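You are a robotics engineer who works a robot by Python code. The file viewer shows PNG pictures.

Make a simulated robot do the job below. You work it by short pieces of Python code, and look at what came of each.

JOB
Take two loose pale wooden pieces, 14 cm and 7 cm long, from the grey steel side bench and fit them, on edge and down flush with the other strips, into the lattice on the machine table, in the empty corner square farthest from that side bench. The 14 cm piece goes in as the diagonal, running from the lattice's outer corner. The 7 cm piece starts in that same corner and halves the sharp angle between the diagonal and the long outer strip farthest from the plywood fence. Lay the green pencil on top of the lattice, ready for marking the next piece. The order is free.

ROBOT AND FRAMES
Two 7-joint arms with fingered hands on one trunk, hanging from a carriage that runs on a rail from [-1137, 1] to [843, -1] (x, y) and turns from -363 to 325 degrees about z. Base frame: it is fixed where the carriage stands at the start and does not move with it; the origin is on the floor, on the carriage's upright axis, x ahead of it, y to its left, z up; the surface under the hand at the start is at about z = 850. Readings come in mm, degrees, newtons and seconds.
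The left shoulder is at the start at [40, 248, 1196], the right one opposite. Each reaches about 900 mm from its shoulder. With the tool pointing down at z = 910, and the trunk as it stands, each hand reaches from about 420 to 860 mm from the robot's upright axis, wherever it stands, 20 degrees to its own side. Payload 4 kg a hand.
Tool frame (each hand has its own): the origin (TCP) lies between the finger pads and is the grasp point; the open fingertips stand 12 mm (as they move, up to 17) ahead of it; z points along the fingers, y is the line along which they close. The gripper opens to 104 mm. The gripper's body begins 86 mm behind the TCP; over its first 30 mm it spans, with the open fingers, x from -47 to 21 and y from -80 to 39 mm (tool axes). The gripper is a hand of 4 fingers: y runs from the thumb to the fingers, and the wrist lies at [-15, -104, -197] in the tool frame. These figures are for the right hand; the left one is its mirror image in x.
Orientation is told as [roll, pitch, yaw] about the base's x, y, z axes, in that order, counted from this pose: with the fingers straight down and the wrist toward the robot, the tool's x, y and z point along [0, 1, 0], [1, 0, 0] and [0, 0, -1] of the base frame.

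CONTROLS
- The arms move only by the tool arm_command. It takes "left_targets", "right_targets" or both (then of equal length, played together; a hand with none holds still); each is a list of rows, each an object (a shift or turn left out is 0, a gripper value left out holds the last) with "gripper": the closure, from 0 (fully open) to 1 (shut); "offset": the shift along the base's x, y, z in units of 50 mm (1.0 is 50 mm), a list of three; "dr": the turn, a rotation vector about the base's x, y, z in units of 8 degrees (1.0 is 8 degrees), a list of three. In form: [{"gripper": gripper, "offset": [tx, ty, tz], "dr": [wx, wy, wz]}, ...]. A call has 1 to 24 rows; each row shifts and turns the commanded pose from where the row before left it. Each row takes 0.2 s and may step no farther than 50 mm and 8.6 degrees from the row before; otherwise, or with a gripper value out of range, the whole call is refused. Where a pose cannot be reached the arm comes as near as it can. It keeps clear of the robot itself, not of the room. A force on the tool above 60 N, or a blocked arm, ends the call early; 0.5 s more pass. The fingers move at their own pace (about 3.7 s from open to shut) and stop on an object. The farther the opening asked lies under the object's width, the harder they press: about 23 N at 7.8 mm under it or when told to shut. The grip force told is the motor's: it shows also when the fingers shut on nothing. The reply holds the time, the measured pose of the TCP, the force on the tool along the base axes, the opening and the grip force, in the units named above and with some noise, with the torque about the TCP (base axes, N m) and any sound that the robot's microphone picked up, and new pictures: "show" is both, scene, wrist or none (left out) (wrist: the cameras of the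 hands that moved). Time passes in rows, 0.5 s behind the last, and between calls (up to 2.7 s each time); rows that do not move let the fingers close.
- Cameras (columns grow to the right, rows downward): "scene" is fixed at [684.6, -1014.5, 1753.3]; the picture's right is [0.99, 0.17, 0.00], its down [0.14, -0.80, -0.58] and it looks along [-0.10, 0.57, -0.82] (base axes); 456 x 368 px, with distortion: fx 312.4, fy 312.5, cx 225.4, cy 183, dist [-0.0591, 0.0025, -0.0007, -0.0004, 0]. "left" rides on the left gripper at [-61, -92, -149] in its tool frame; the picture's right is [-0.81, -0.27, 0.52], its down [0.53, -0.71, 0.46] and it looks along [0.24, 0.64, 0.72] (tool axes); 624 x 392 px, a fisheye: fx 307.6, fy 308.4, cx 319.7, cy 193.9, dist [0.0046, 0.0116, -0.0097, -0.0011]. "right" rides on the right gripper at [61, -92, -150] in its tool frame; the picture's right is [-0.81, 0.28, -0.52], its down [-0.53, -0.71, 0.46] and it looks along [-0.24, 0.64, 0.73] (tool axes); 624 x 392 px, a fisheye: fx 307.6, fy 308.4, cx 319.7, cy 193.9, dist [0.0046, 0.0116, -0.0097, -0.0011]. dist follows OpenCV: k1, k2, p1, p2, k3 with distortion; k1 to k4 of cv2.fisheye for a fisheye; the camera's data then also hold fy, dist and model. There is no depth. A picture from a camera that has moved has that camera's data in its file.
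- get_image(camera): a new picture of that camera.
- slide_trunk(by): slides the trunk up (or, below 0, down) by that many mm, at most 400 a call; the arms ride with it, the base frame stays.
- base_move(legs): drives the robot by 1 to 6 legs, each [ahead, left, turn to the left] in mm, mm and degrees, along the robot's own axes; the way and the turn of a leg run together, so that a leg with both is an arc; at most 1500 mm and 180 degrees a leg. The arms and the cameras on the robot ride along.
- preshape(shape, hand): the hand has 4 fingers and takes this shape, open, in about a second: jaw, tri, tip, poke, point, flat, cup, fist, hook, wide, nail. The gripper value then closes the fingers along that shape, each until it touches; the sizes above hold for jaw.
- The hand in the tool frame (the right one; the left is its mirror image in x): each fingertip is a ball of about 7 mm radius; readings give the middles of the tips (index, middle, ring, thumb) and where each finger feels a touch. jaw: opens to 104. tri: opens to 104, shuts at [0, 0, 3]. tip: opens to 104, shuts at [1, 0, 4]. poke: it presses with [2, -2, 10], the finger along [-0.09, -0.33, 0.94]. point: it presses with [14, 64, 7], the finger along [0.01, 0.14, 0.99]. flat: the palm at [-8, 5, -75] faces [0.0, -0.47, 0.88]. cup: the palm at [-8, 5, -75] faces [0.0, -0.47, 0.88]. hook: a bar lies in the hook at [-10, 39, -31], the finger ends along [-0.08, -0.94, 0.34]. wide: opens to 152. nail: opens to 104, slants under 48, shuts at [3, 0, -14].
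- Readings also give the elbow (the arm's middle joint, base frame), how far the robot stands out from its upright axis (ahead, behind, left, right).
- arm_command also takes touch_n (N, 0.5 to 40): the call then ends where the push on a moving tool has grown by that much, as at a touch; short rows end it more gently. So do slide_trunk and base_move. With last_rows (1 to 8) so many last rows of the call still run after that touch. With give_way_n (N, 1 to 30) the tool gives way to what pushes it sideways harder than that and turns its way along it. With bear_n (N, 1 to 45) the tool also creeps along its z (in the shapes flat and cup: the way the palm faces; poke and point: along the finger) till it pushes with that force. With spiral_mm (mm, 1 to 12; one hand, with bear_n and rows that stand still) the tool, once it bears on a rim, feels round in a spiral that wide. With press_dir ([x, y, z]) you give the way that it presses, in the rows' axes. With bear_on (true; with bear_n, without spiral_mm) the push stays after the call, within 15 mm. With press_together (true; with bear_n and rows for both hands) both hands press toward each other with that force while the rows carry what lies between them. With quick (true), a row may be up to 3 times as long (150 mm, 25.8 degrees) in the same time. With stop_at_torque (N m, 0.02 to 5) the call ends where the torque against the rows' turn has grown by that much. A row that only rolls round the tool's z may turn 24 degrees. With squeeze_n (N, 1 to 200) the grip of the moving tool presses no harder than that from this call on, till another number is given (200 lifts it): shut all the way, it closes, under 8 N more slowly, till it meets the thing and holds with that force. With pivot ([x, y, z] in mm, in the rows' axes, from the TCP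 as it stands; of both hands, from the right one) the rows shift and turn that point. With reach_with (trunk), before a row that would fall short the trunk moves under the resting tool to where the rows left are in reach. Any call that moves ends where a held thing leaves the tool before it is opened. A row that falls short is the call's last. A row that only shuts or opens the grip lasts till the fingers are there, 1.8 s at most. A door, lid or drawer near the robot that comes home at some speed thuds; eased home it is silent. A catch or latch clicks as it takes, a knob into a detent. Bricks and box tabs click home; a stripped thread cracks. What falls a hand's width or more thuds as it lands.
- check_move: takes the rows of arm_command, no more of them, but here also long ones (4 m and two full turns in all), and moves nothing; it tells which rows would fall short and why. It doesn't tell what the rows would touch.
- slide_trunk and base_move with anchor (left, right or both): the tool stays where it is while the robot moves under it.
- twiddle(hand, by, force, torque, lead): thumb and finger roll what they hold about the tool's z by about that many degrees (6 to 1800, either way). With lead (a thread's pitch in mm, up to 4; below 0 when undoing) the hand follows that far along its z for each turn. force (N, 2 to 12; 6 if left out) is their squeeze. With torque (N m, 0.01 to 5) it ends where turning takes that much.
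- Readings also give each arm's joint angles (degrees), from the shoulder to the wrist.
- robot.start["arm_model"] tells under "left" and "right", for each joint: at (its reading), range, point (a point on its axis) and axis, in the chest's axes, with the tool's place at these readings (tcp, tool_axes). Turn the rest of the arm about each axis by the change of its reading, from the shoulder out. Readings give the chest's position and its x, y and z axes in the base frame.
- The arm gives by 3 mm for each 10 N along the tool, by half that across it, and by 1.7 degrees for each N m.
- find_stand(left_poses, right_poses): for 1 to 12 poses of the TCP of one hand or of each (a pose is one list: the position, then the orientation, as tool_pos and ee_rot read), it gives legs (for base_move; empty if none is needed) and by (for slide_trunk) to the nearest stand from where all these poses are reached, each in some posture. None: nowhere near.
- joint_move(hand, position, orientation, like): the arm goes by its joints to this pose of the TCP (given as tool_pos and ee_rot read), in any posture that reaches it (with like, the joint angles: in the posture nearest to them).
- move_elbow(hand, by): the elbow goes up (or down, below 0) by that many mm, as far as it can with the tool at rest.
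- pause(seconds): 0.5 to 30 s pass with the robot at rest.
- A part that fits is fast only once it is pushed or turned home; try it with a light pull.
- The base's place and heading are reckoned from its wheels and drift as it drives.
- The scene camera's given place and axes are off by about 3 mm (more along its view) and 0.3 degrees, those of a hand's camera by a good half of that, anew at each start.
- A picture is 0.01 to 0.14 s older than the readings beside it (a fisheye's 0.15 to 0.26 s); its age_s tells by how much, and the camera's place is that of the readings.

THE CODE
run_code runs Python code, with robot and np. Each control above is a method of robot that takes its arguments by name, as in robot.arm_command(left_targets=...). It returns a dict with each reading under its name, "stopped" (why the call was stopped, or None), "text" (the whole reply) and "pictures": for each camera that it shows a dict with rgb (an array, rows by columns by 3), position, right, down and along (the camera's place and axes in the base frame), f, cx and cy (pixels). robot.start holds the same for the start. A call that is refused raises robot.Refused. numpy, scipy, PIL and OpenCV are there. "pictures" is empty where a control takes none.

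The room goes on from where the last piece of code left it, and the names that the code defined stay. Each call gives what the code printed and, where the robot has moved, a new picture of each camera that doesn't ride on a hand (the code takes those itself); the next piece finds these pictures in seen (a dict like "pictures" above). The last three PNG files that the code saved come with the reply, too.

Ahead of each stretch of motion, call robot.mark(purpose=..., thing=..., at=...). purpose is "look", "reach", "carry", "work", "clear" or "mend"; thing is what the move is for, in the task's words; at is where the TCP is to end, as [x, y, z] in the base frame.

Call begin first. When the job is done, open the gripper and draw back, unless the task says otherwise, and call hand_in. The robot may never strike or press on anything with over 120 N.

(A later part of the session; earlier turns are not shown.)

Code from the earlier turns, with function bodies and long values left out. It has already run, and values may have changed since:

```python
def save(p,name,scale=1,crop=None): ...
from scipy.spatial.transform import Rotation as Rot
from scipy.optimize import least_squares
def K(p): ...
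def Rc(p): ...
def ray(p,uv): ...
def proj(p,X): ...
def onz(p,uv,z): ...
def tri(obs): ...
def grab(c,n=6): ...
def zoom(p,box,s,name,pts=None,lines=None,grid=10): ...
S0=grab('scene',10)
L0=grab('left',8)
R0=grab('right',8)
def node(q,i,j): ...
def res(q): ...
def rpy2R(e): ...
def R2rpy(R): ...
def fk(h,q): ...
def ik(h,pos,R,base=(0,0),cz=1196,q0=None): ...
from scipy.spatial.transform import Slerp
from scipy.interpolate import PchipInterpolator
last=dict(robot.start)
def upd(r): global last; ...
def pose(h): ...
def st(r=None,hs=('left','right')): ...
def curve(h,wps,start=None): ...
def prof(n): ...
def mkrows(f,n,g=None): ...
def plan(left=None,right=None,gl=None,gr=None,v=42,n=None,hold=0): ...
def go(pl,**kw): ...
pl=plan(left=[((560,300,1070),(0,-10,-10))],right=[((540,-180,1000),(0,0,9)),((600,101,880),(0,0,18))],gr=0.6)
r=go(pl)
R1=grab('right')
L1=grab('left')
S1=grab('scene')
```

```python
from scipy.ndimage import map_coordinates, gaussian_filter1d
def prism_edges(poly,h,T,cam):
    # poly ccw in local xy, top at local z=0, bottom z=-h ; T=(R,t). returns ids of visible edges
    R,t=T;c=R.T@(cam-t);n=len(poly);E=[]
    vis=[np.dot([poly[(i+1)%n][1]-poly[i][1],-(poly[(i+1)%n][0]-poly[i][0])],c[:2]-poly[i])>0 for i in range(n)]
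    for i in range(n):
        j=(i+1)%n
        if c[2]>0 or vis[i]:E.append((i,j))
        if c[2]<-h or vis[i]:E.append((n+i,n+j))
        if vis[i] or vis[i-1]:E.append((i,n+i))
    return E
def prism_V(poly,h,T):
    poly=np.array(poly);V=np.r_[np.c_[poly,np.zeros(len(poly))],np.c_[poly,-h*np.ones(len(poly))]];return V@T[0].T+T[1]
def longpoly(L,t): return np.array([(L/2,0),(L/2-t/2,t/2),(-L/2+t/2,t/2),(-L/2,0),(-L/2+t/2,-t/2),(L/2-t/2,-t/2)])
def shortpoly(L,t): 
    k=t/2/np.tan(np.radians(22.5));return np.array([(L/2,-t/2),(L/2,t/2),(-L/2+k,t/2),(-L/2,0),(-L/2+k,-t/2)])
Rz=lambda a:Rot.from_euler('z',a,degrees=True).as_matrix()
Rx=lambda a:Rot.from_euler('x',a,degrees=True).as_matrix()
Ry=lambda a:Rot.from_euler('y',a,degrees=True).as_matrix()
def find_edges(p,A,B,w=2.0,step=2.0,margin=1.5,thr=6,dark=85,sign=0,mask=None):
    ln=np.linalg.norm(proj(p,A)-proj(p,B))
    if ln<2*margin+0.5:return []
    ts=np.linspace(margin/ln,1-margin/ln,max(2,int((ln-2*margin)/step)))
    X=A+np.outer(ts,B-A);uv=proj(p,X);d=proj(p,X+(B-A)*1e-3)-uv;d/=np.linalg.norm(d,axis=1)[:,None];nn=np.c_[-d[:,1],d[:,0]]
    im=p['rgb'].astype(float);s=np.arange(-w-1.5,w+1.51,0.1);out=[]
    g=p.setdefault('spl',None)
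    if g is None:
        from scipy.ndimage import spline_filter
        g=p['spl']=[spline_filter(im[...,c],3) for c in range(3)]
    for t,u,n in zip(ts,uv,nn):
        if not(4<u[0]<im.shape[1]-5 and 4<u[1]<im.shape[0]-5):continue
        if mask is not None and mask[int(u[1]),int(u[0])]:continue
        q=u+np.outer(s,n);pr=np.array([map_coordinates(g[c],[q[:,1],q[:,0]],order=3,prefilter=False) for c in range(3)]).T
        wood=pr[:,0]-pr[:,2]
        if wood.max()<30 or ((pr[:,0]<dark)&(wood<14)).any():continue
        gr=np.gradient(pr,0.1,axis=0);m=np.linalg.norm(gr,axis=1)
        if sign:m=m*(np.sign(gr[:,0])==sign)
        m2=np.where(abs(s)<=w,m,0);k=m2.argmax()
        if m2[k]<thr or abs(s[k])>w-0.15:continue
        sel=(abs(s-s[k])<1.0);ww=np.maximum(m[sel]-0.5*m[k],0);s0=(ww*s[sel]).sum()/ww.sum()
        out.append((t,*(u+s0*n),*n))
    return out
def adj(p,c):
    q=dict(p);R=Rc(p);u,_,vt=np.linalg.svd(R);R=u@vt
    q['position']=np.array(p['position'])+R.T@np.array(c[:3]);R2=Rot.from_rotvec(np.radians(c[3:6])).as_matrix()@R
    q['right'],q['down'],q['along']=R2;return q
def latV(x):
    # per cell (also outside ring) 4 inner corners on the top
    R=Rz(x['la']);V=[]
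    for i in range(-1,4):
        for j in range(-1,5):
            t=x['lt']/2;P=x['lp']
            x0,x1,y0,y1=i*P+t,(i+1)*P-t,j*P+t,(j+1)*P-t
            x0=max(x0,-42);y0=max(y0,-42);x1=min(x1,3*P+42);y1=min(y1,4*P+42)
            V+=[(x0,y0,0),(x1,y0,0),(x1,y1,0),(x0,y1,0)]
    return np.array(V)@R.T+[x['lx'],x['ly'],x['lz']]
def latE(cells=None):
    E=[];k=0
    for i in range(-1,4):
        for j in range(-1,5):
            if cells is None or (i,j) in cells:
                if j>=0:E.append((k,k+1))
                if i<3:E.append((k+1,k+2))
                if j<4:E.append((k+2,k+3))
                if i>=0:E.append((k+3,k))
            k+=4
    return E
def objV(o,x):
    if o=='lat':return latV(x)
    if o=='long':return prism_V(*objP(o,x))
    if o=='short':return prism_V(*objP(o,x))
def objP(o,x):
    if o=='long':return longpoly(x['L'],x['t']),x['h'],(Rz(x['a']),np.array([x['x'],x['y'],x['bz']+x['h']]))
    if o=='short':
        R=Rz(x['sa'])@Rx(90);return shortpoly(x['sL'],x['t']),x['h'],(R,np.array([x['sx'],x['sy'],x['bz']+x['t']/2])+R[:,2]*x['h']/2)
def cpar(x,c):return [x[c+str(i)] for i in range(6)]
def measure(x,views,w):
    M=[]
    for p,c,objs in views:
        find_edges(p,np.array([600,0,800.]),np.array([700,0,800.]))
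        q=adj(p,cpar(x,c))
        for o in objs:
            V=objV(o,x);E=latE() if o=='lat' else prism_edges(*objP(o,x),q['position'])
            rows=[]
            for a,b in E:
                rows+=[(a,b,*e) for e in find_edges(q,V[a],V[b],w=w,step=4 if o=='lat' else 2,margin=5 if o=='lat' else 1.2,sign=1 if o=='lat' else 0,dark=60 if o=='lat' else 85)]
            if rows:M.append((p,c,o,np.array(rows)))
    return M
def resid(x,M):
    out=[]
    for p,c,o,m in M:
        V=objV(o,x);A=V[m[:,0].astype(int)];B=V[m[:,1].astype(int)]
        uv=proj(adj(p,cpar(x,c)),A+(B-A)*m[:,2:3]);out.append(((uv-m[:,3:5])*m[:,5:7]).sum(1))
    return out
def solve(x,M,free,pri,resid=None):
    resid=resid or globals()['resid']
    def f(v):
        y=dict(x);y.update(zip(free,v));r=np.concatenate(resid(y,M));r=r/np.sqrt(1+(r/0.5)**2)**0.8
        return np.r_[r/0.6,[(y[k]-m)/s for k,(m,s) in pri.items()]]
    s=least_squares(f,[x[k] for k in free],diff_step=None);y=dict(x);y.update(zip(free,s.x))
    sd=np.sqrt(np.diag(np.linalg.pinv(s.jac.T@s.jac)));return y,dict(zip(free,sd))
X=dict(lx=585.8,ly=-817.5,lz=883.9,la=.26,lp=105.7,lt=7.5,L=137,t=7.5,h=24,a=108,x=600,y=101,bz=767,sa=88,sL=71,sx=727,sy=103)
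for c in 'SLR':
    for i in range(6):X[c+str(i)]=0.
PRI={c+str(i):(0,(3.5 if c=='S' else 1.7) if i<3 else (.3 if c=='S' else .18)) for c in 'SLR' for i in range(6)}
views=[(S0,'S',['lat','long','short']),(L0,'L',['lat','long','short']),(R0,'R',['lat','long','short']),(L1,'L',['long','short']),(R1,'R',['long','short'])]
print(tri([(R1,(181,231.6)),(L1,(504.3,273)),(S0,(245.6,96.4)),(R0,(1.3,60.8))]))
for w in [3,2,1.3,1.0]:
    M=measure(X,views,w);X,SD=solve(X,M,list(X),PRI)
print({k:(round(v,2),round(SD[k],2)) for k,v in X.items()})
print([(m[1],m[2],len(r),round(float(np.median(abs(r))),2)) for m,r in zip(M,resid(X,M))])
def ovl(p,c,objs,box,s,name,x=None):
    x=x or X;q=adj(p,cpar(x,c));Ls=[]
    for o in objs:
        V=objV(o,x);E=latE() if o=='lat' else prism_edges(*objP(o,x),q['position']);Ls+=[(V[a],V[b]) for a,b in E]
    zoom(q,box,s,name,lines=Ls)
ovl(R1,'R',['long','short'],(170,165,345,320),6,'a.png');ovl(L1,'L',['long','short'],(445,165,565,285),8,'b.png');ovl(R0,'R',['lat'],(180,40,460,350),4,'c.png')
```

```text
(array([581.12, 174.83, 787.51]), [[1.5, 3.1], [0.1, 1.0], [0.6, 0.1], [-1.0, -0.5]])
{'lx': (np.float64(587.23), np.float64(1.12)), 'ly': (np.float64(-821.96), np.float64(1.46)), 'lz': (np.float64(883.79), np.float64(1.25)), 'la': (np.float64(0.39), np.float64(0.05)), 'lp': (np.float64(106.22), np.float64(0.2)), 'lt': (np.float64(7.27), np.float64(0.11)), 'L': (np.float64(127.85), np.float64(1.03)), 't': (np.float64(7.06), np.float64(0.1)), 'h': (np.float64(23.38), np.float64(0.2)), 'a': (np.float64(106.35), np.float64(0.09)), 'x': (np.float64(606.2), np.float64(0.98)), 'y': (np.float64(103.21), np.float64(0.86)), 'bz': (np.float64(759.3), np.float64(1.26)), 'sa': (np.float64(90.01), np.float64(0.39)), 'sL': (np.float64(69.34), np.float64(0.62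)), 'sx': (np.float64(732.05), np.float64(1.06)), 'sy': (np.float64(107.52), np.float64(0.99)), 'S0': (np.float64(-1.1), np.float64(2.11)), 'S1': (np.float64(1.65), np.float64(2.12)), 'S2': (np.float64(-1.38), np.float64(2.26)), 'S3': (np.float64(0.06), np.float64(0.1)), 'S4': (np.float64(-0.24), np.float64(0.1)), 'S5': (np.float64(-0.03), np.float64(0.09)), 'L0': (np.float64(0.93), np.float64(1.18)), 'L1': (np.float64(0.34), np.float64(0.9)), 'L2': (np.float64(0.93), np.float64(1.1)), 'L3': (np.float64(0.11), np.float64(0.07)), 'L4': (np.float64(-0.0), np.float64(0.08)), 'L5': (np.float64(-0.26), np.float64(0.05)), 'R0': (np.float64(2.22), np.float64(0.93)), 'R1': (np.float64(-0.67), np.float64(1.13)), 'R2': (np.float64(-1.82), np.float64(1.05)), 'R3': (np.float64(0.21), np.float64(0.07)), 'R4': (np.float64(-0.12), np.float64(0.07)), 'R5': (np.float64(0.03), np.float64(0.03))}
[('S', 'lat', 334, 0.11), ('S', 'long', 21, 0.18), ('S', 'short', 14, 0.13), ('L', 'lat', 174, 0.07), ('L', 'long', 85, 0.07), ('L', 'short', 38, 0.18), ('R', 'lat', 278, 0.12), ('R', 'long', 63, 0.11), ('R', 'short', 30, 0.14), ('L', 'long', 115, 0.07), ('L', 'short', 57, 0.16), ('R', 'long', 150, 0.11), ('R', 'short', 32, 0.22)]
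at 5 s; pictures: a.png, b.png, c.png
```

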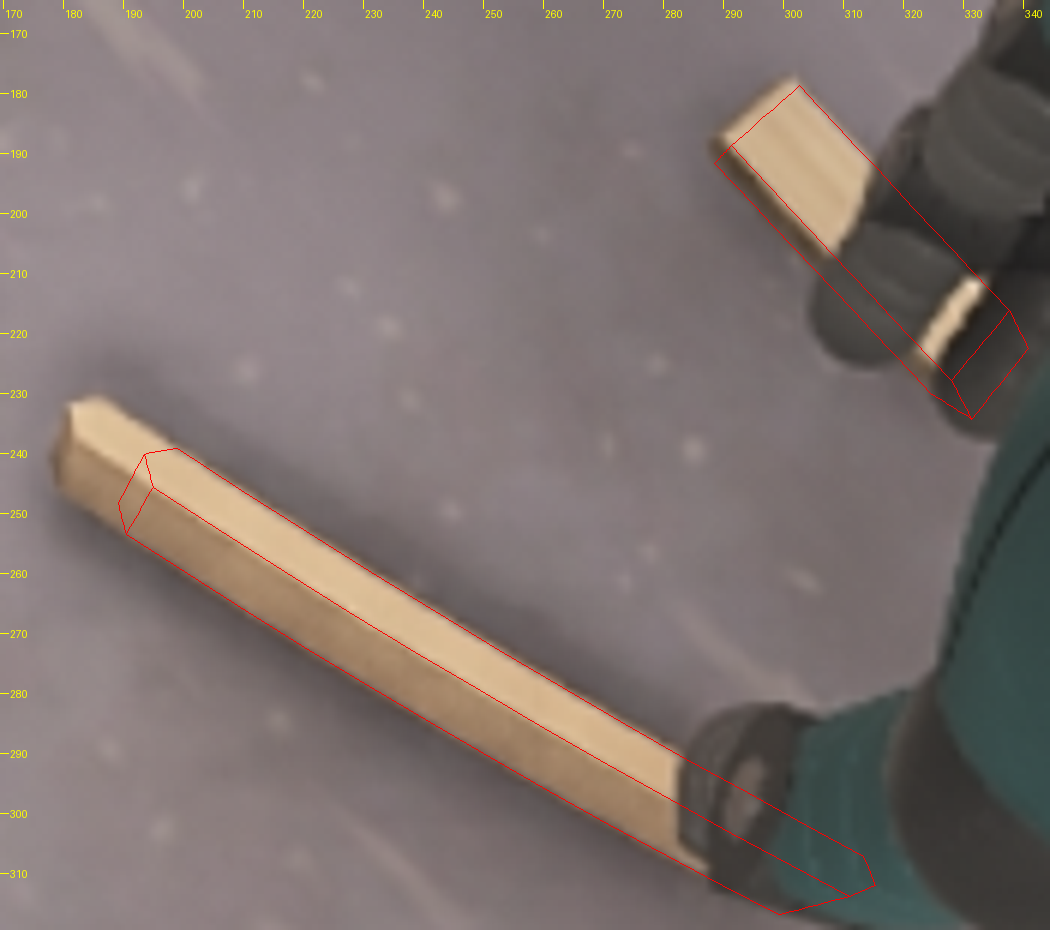

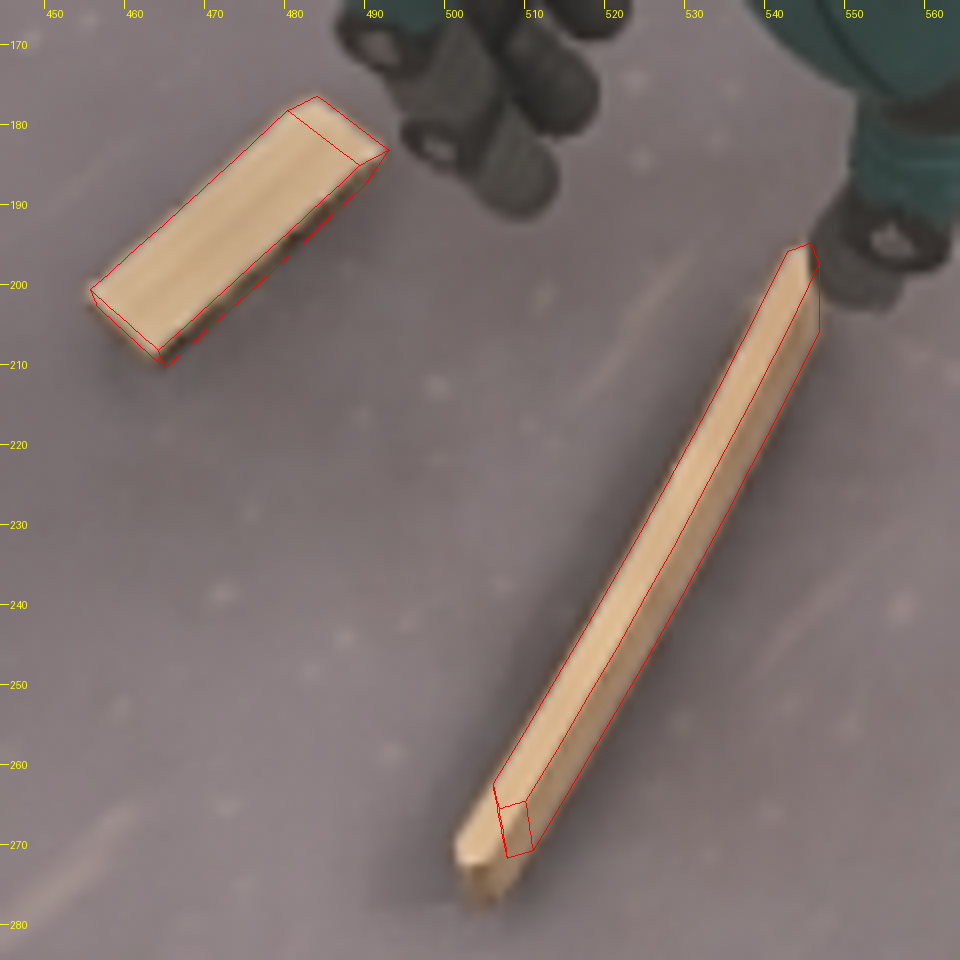

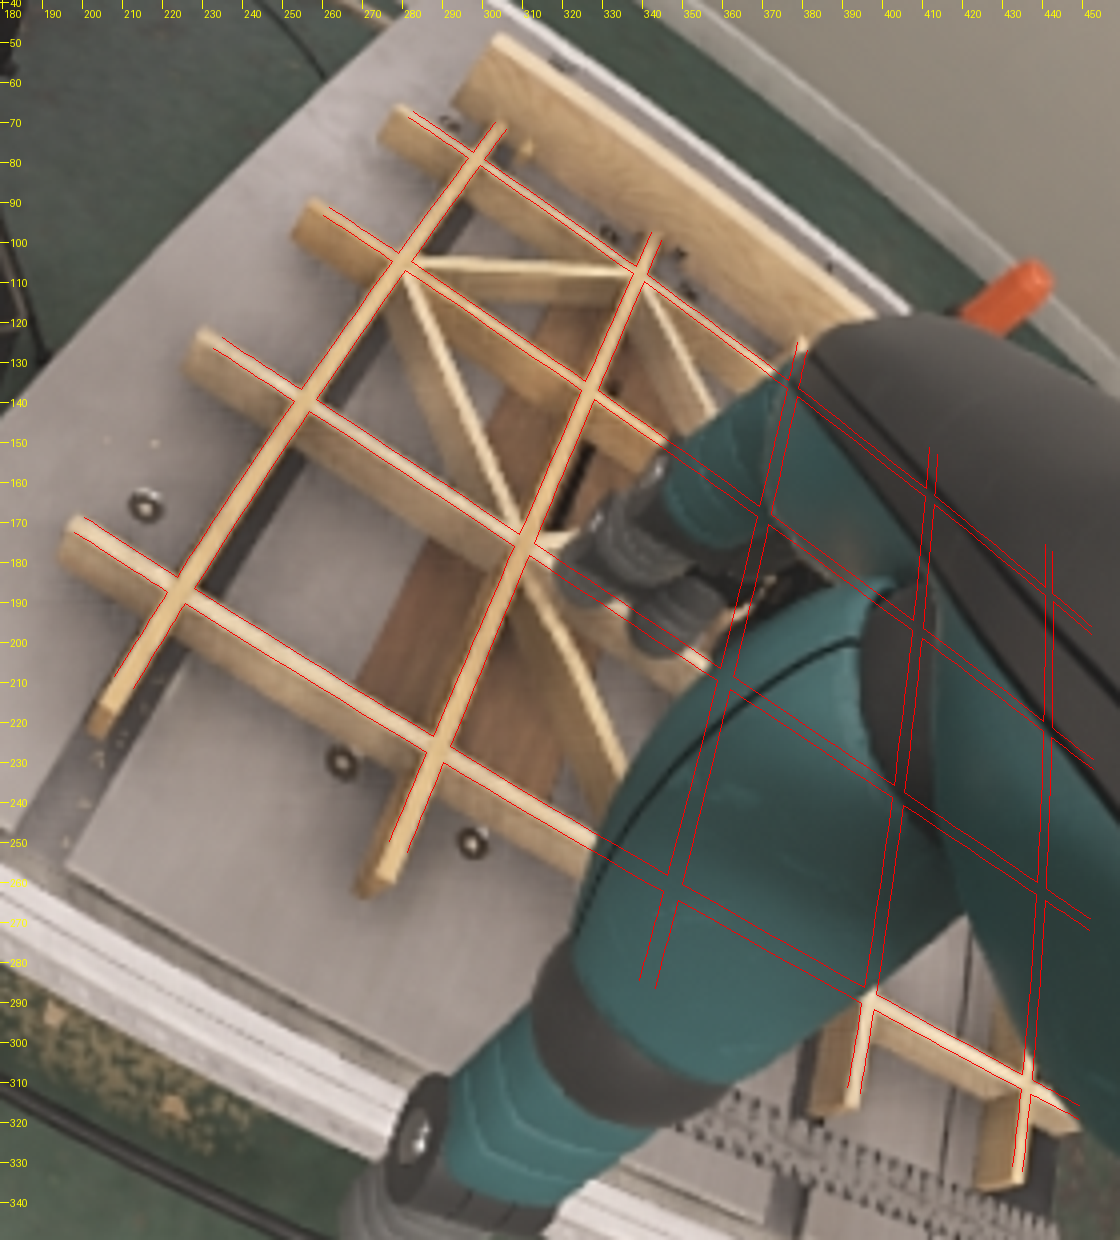

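```python
def shortpoly(L,t): 
    k=t/2/np.tan(np.radians(22.5));b=t/2*np.tan(np.radians(22.5));return np.array([(L/2-b,-t/2),(L/2,0),(L/2-b,t/2),(-L/2+k,t/2),(-L/2,0),(-L/2+k,-t/2)])
X.update(L=139,x=606.2-1.7,y=103.2+5.6,sL=72,sy=109)
for w in [2,1.5,1.0,1.0]:
    M=measure(X,views,w);X,SD=solve(X,M,list(X),PRI)
pp=lambda x,sd=None:print(', '.join(f"{k}={v:.2f}"+(f"({sd[k]:.2f})" if sd and k in sd else '') for k,v in x.items() if sd is None or k in sd))
pp(X,SD)
print([(m[1],m[2],len(r),round(float(np.median(abs(r))),2)) for m,r in zip(M,resid(X,M))])
ovl(R1,'R',['long','short'],(170,165,345,320),6,'a.png');ovl(L1,'L',['long','short'],(445,165,565,285),8,'b.png');ovl(L0,'L',['long','short'],(320,220,410,320),10,'c.png')
```

```text
lx=587.56(1.09), ly=-822.32(1.43), lz=883.33(1.19), la=0.41(0.05), lp=106.30(0.19), lt=7.28(0.11), L=140.46(0.69), t=7.05(0.09), h=23.45(0.19), a=106.37(0.08), x=604.50(0.90), y=109.66(0.84), bz=758.63(1.23), sa=89.88(0.36), sL=71.95(0.52), sx=732.36(0.96), sy=109.28(0.87), S0=-1.01(2.10), S1=2.17(2.07), S2=-1.78(2.23), S3=0.05(0.10), S4=-0.25(0.10), S5=-0.01(0.08), L0=0.85(1.16), L1=0.44(0.85), L2=0.60(0.97), L3=0.14(0.07), L4=0.04(0.08), L5=-0.26(0.05), R0=2.42(0.90), R1=-0.46(1.01), R2=-1.65(1.03), R3=0.19(0.06), R4=-0.09(0.06), R5=0.04(0.03)
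[('S', 'lat', 333, 0.11), ('S', 'long', 23, 0.17), ('S', 'short', 14, 0.16), ('L', 'lat', 174, 0.07), ('L', 'long', 85, 0.08), ('L', 'short', 42, 0.17), ('R', 'lat', 278, 0.12), ('R', 'long', 64, 0.09), ('R', 'short', 28, 0.12), ('L', 'long', 130, 0.07), ('L', 'short', 61, 0.15), ('R', 'long', 179, 0.11), ('R', 'short', 48, 0.28)]
at 5 s; pictures: a.png, b.png, c.png
```

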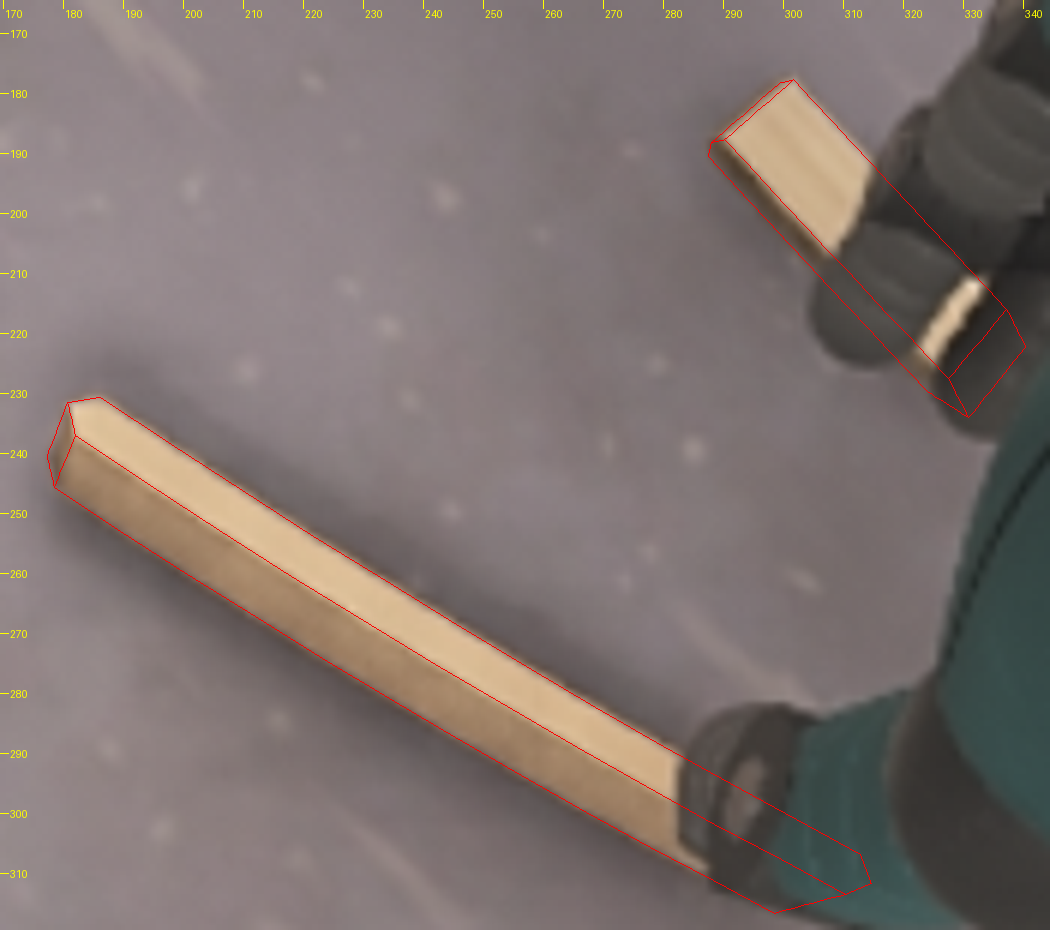

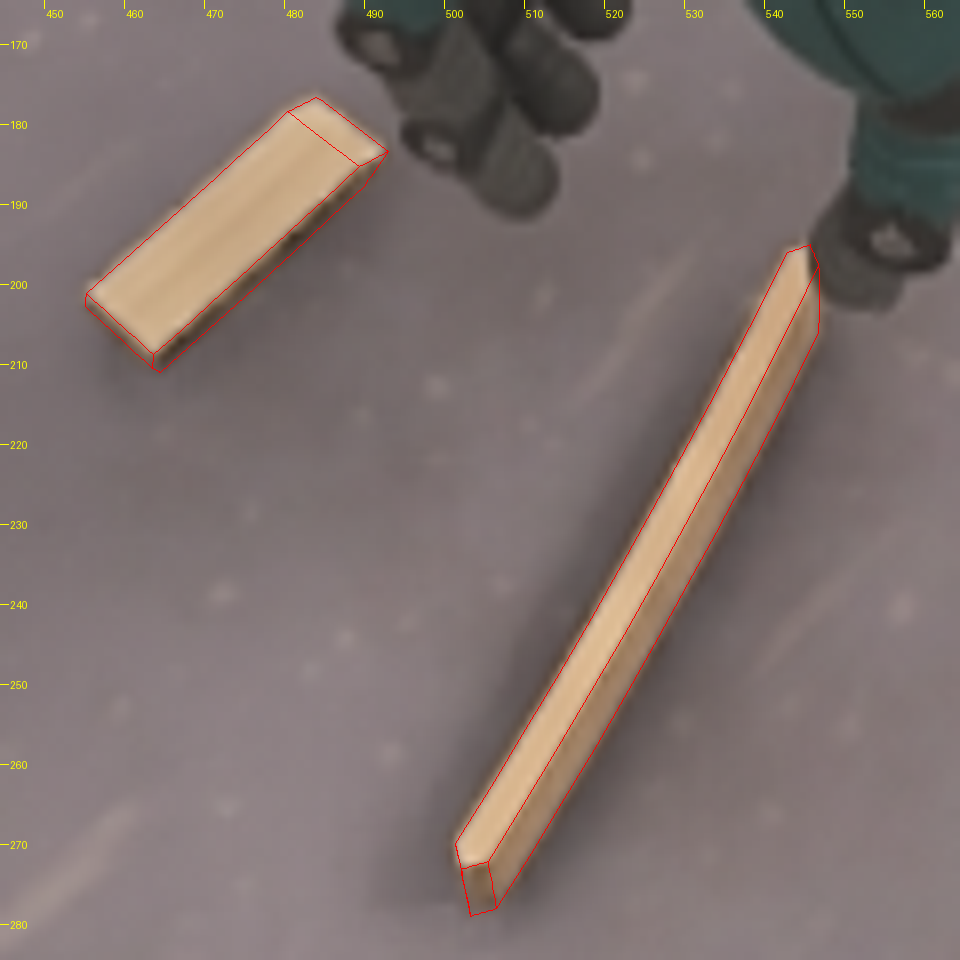

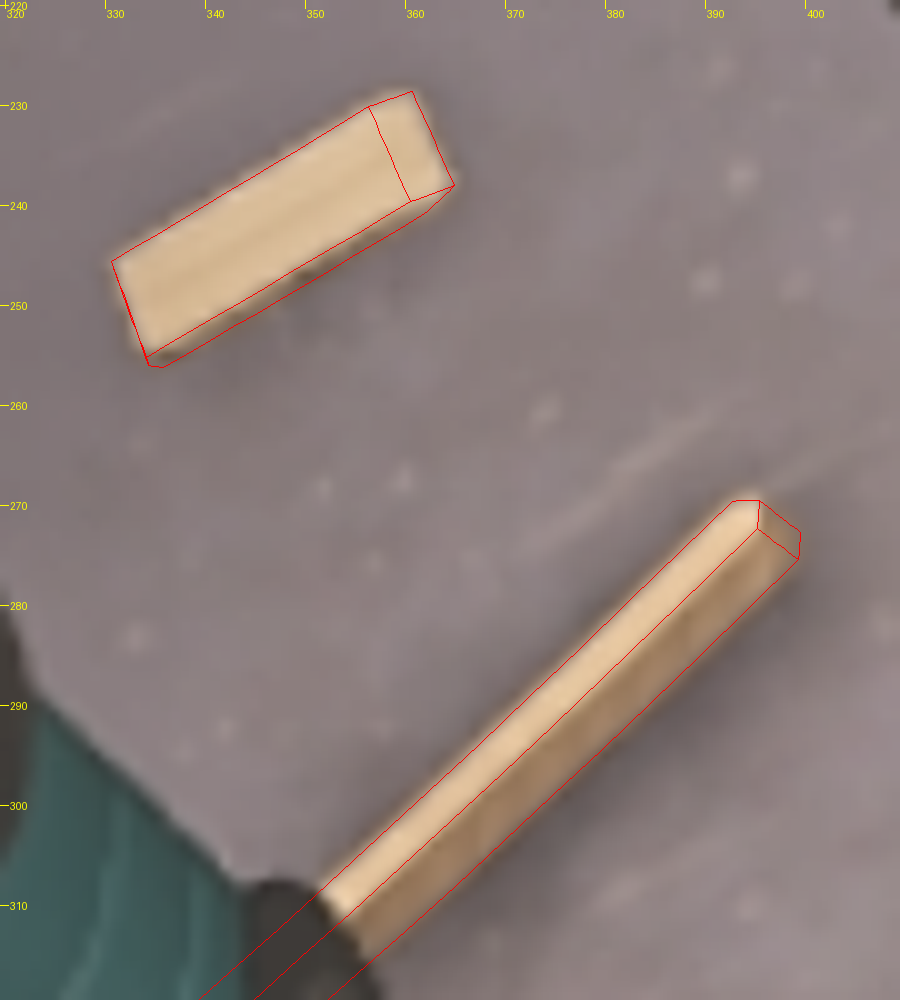

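```python
robot.mark(purpose='reach',thing='14 cm wooden piece',at=[605,110,777])
r=go(plan(right=[((605,109.8,830),(0,0,16.4)),((605,109.8,777),None)],gr=0.72,v=25))
R2=grab('right');L2=grab('left')
print(r['right_fingertips'])
ovl(R2,'R',['long','short'],(170,130,400,320),5,'a.png');ovl(L2,'L',['long','short'],(445,145,585,295),7,'b.png')
```

```text
t 6.6 stopped None base [-0.3, -1.4, 0.0] chest [-0.5, 0.6, 1196.0]
  right tool_pos=[604.6, 110.1, 776.1] ee_rot=[0.1, 0.0, 16.6] contact_force=[-0.4, 0.0, -0.4] torque=[0.04, 0.03, 0.0] width=29.7 grasp_force=0.1 joint angles=[54.4, 0.8, -74.1, 64.0, 24.0, -60.6, 51.1] elbow=[308.8, -225.5, 1014.2]
[[5.3, 21.1, 4.8], [-10.7, 20.7, 4.4], [-27.2, 21.9, 0.2], [0.2, -23.2, 2.8]]
at 7 s; pictures: scene, a.png, b.png
```

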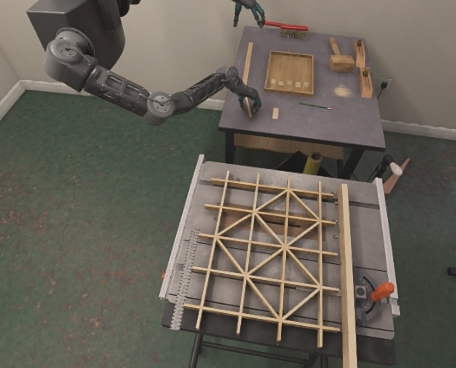

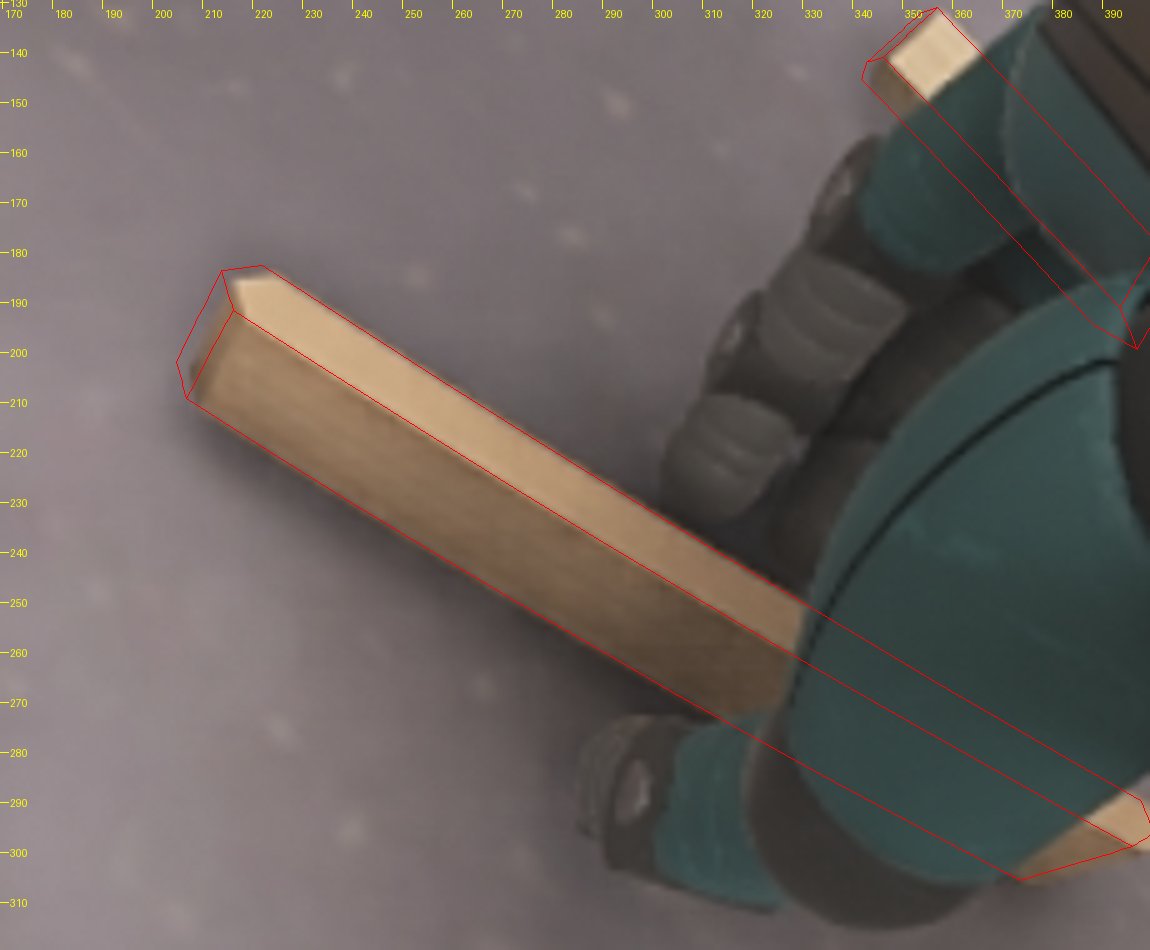

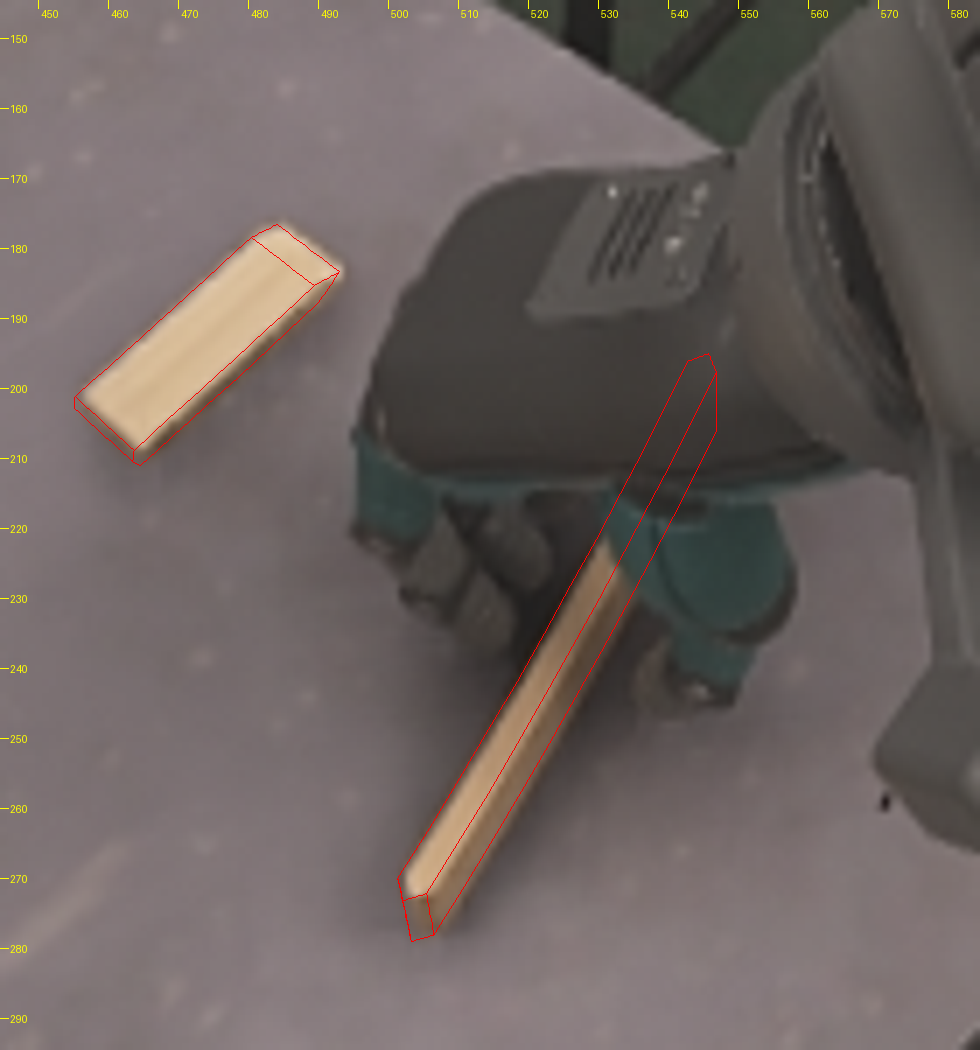

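```python
import time
t0=time.time();rs=[robot.get_image(camera='right') for i in range(24)];print(time.time()-t0,rs[0].keys(),rs[-1].get('time_s'))
ps=[r['pictures']['right'] for r in rs]
print('pos sd',np.std([p['position'] for p in ps],0),'ang sd',np.degrees(np.std([p['along'] for p in ps],0)), np.mean([p['position'] for p in ps],0)-R2['position'])
def tool(h,Xw):
    p,R=pose(h);return (np.array(Xw)-p)@R
cR=lambda p:adj(p,cpar(X,'R'));cL=lambda p:adj(p,cpar(X,'L'));cS=lambda p:adj(p,cpar(X,'S'))
for n,a,b in [('thumb IP',(296.5,287.5),(544.7,243.3)),('idx DIP',(316,198),(505,230.5)),('idx PIP',(338,167),(498,222))]:
    w,e=tri([(cR(R2),a),(cL(L2),b)]);print(n,tool('right',w),e)
p,R=pose('right');tips=np.array(last['right_fingertips'])@R.T+p
zoom(cR(R2),(260,140,440,330),6,'a.png',pts=proj(cR(R2),tips))
S2=grab('scene');zoom(S2,(215,65,285,130),14,'b.png',pts=proj(cS(S2),tips));zoom(S1,(215,45,285,110),14,'c.png')
```

```text
9.619124412536621 dict_keys(['stopped', 'text', 'taken', 'pictures']) None
pos sd [0. 0. 0.] ang sd [0. 0. 0.] [-0.  0. -0.]
thumb IP [ 10.43 -36.85 -23.94] [[-0.6, -0.1], [0.0, -0.2]]
idx DIP [12.08 29.9  -8.51] [[0.3, 0.0], [-0.0, 0.1]]
idx PIP [ 15.4   36.87 -34.32] [[-0.5, -0.1], [0.1, -0.2]]
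at 7 s; pictures: a.png, b.png, c.png
```

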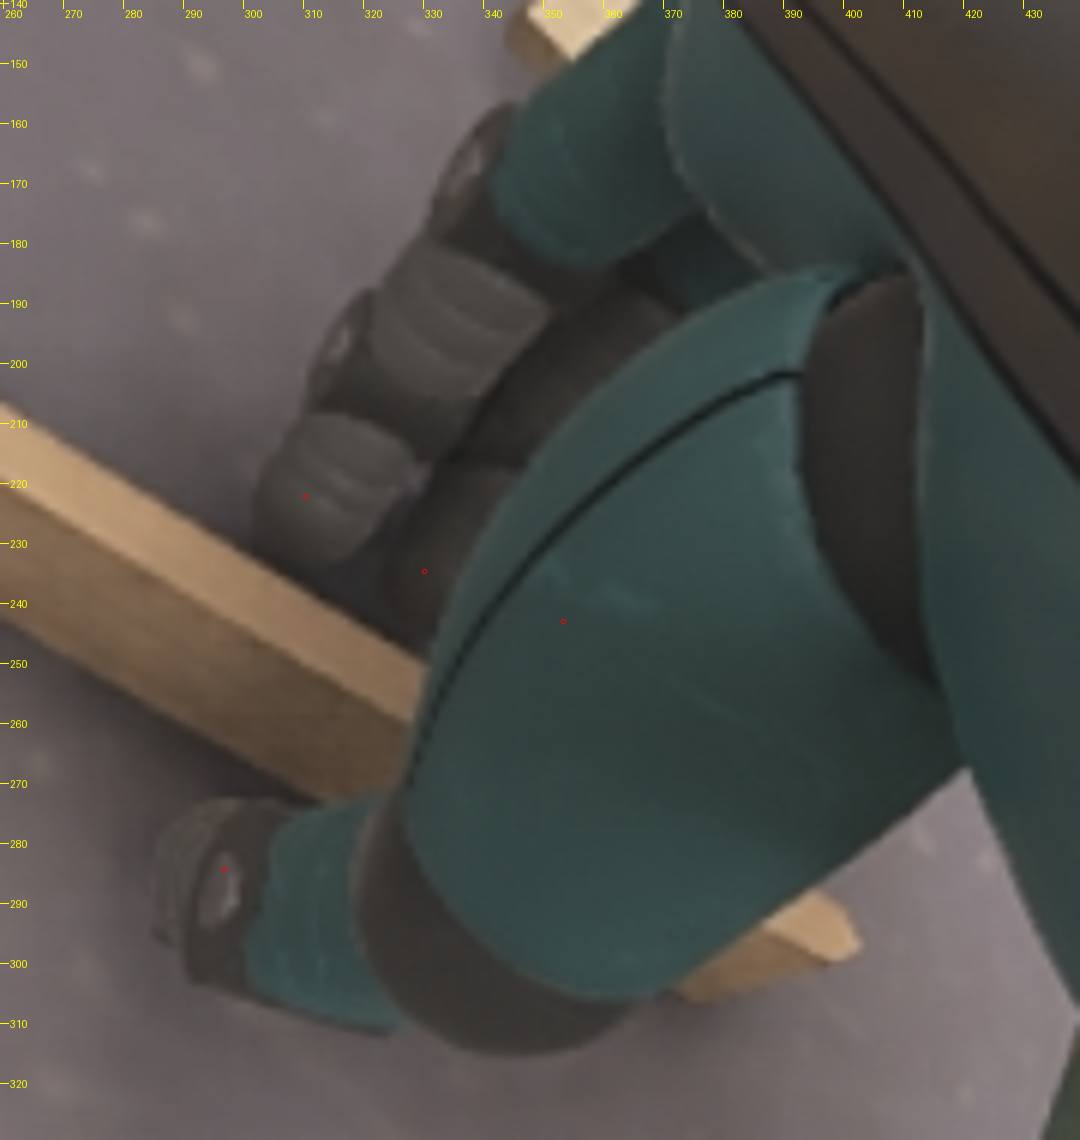

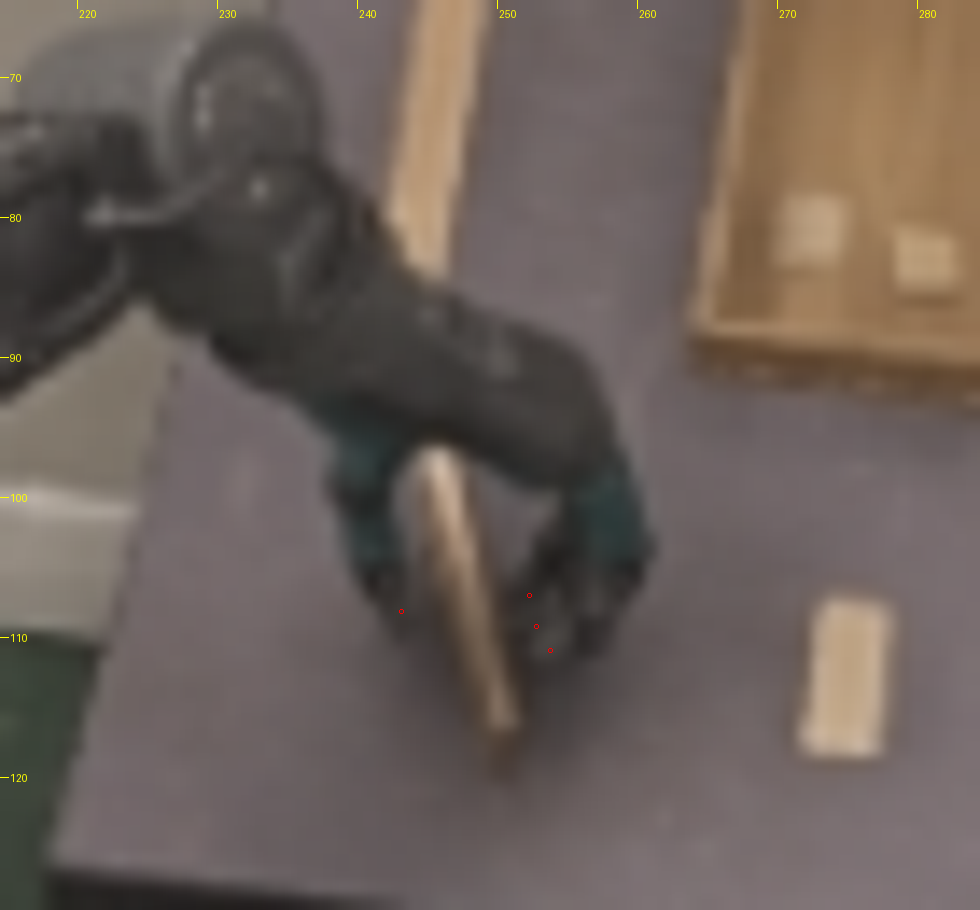

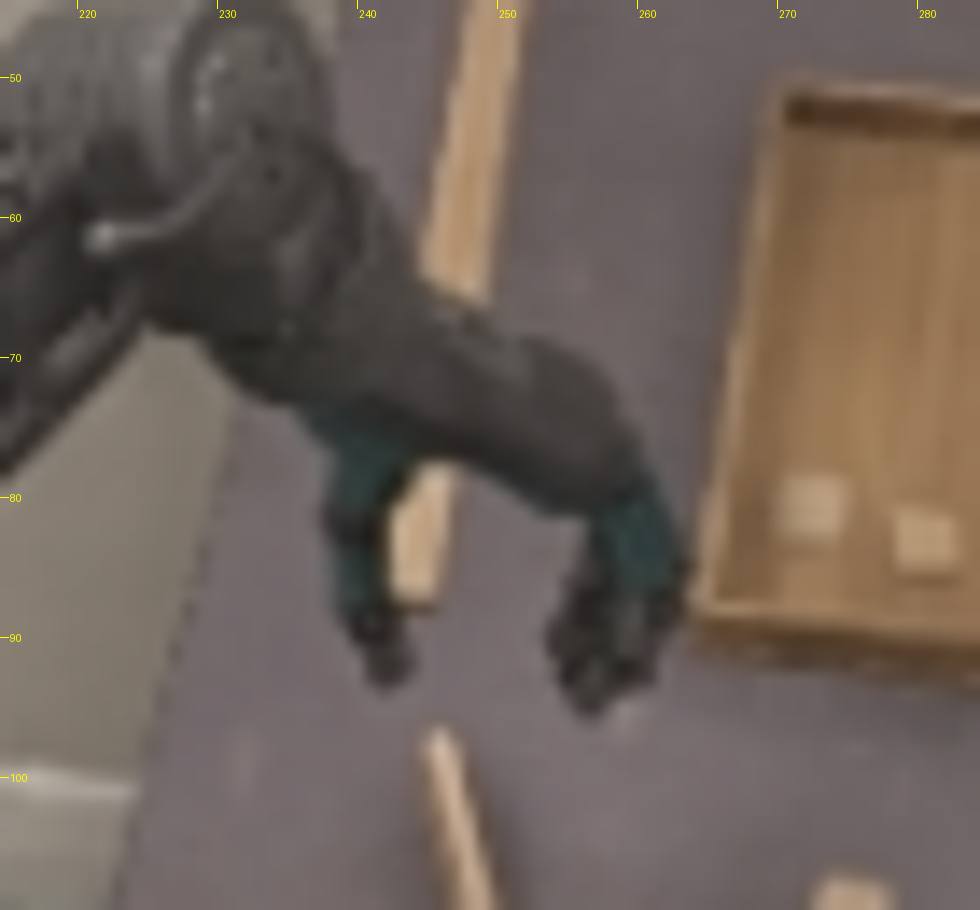

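```python
def cpar(x,c):
    v=np.array([x[c[0]+str(i)] for i in range(6)])
    if len(c)>1:v=v+[x.get(c+'_'+str(i),0) for i in range(6)]
    return v
def addview(c,sp=.4,sa=.1):
    for i in range(6):X.setdefault(c+'_'+str(i),0.);PRI[c+'_'+str(i)]=(0,sp if i<3 else sa)
views=[(S0,'S',['lat','long','short']),(L0,'La',['lat','long','short']),(R0,'Ra',['lat','long','short']),(L1,'Lb',['long','short']),(R1,'Rb',['long','short']),(R2,'Rc',['long','short']),(L2,'Lc',['long','short'])]
for v in views[1:]:addview(v[1])
X['y']-=1;X['x']+=.3
for w in [3,1.5,1.0]:
    M=measure(X,views,w);X,SD=solve(X,M,list(X),PRI)
pp({k:v for k,v in X.items() if '_' not in k},SD)
print([(m[1],m[2],len(r),round(float(np.median(abs(r))),2)) for m,r in zip(M,resid(X,M))])
ovl(R2,'Rc',['long','short'],(190,170,420,320),5,'a.png')
print(tool('right',[X['x'],X['y'],X['bz']+X['h']]))
```

```text
lx=588.12(1.47), ly=-820.95(1.64), lz=882.81(1.37), la=0.47(0.08), lp=106.31(0.21), lt=7.28(0.11), L=140.16(0.53), t=7.03(0.07), h=23.51(0.15), a=106.41(0.10), x=603.83(1.20), y=109.74(1.20), bz=758.90(1.40), sa=89.97(0.31), sL=72.00(0.42), sx=731.23(1.34), sy=109.95(1.29), S0=0.28(2.29), S1=1.44(2.12), S2=-0.83(2.35), S3=0.05(0.10), S4=-0.19(0.11), S5=0.05(0.10), L0=0.70(1.22), L1=1.48(1.18), L2=1.58(1.16), L3=0.17(0.10), L4=0.03(0.10), L5=-0.13(0.09), R0=1.08(1.11), R1=-0.95(1.17), R2=-1.66(1.18), R3=0.18(0.09), R4=-0.07(0.09), R5=0.04(0.08)
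[('S', 'lat', 334, 0.11), ('S', 'long', 23, 0.18), ('S', 'short', 14, 0.11), ('La', 'lat', 174, 0.07), ('La', 'long', 85, 0.08), ('La', 'short', 43, 0.17), ('Ra', 'lat', 278, 0.12), ('Ra', 'long', 65, 0.09), ('Ra', 'short', 29, 0.12), ('Lb', 'long', 130, 0.05), ('Lb', 'short', 61, 0.12), ('Rb', 'long', 179, 0.12), ('Rb', 'short', 50, 0.25), ('Rc', 'long', 137, 0.08), ('Rc', 'short', 25, 0.13), ('Lc', 'long', 44, 0.05), ('Lc', 'short', 59, 0.13)]
[-0.12 -0.84 -6.31]
at 7 s; pictures: a.png
```

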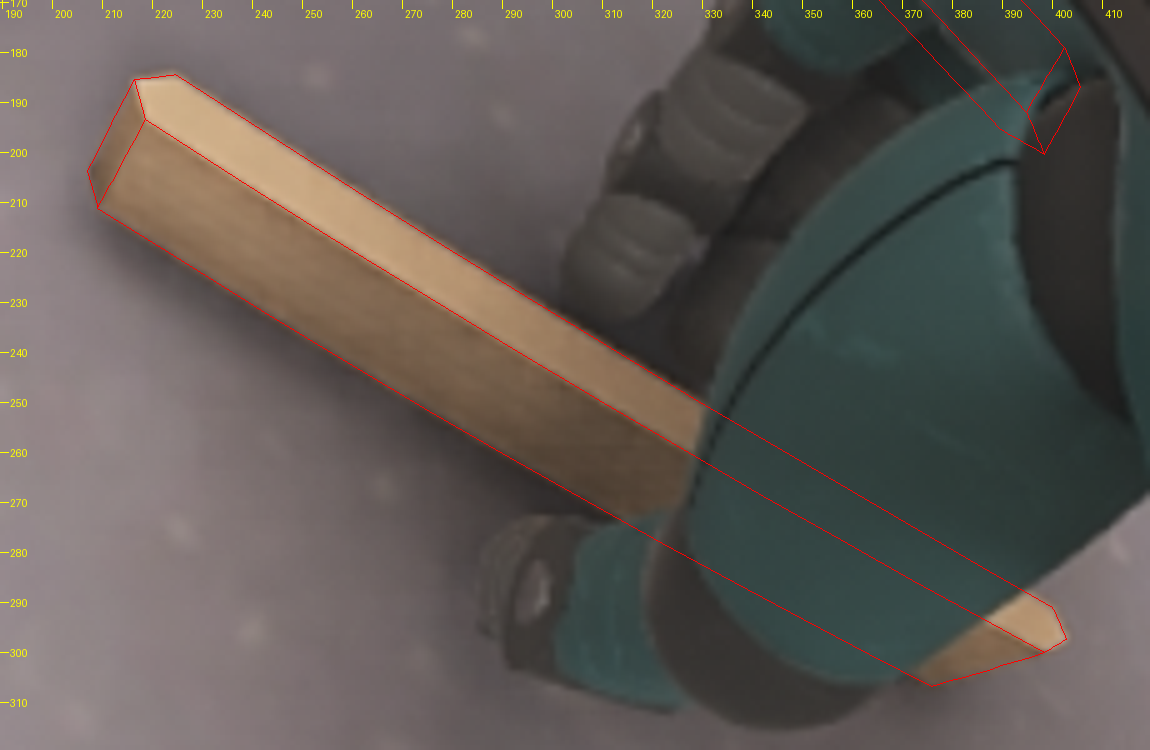

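```python
r=upd(robot.arm_command(right_targets=[{'gripper':1.0},{},{}],squeeze_n=14));st(r,['right']);print(r['right_fingertips'])
R3=grab('right',4);L3=grab('left',4)
ovl(R3,'Rc',['long'],(190,170,420,320),5,'a.png');ovl(L3,'Lc',['long'],(485,185,585,295),8,'b.png')
```

```text
t 8.7 stopped None base [-0.3, -1.4, 0.0] chest [-0.5, 0.6, 1196.0]
  right tool_pos=[604.6, 110.0, 776.1] ee_rot=[0.1, 0.0, 16.6] contact_force=[0.4, -0.6, 0.0] torque=[0.0, -0.02, 0.03] width=0.2 grasp_force=14.3 joint angles=[54.4, 0.8, -74.1, 64.1, 24.0, -60.7, 51.1] elbow=[308.8, -225.5, 1014.2]
  > left_mean force: [0.13, 0.13, -0.04]
  > right_mean force: [0.05, -0.11, 0.17]
  > right_touch: [[6.7, 3.7, 4.8], [-10.2, 1.3, 4.1], [-25.6, -2.2, -0.2], [0.1, -3.7, 2.4]]
[[6.6, 9.5, 3.7], [-10.4, 5.6, 3.6], [-27.3, 3.6, 0.0], [0.7, -9.3, 2.6]]
at 9 s; pictures: scene, a.png, b.png
```

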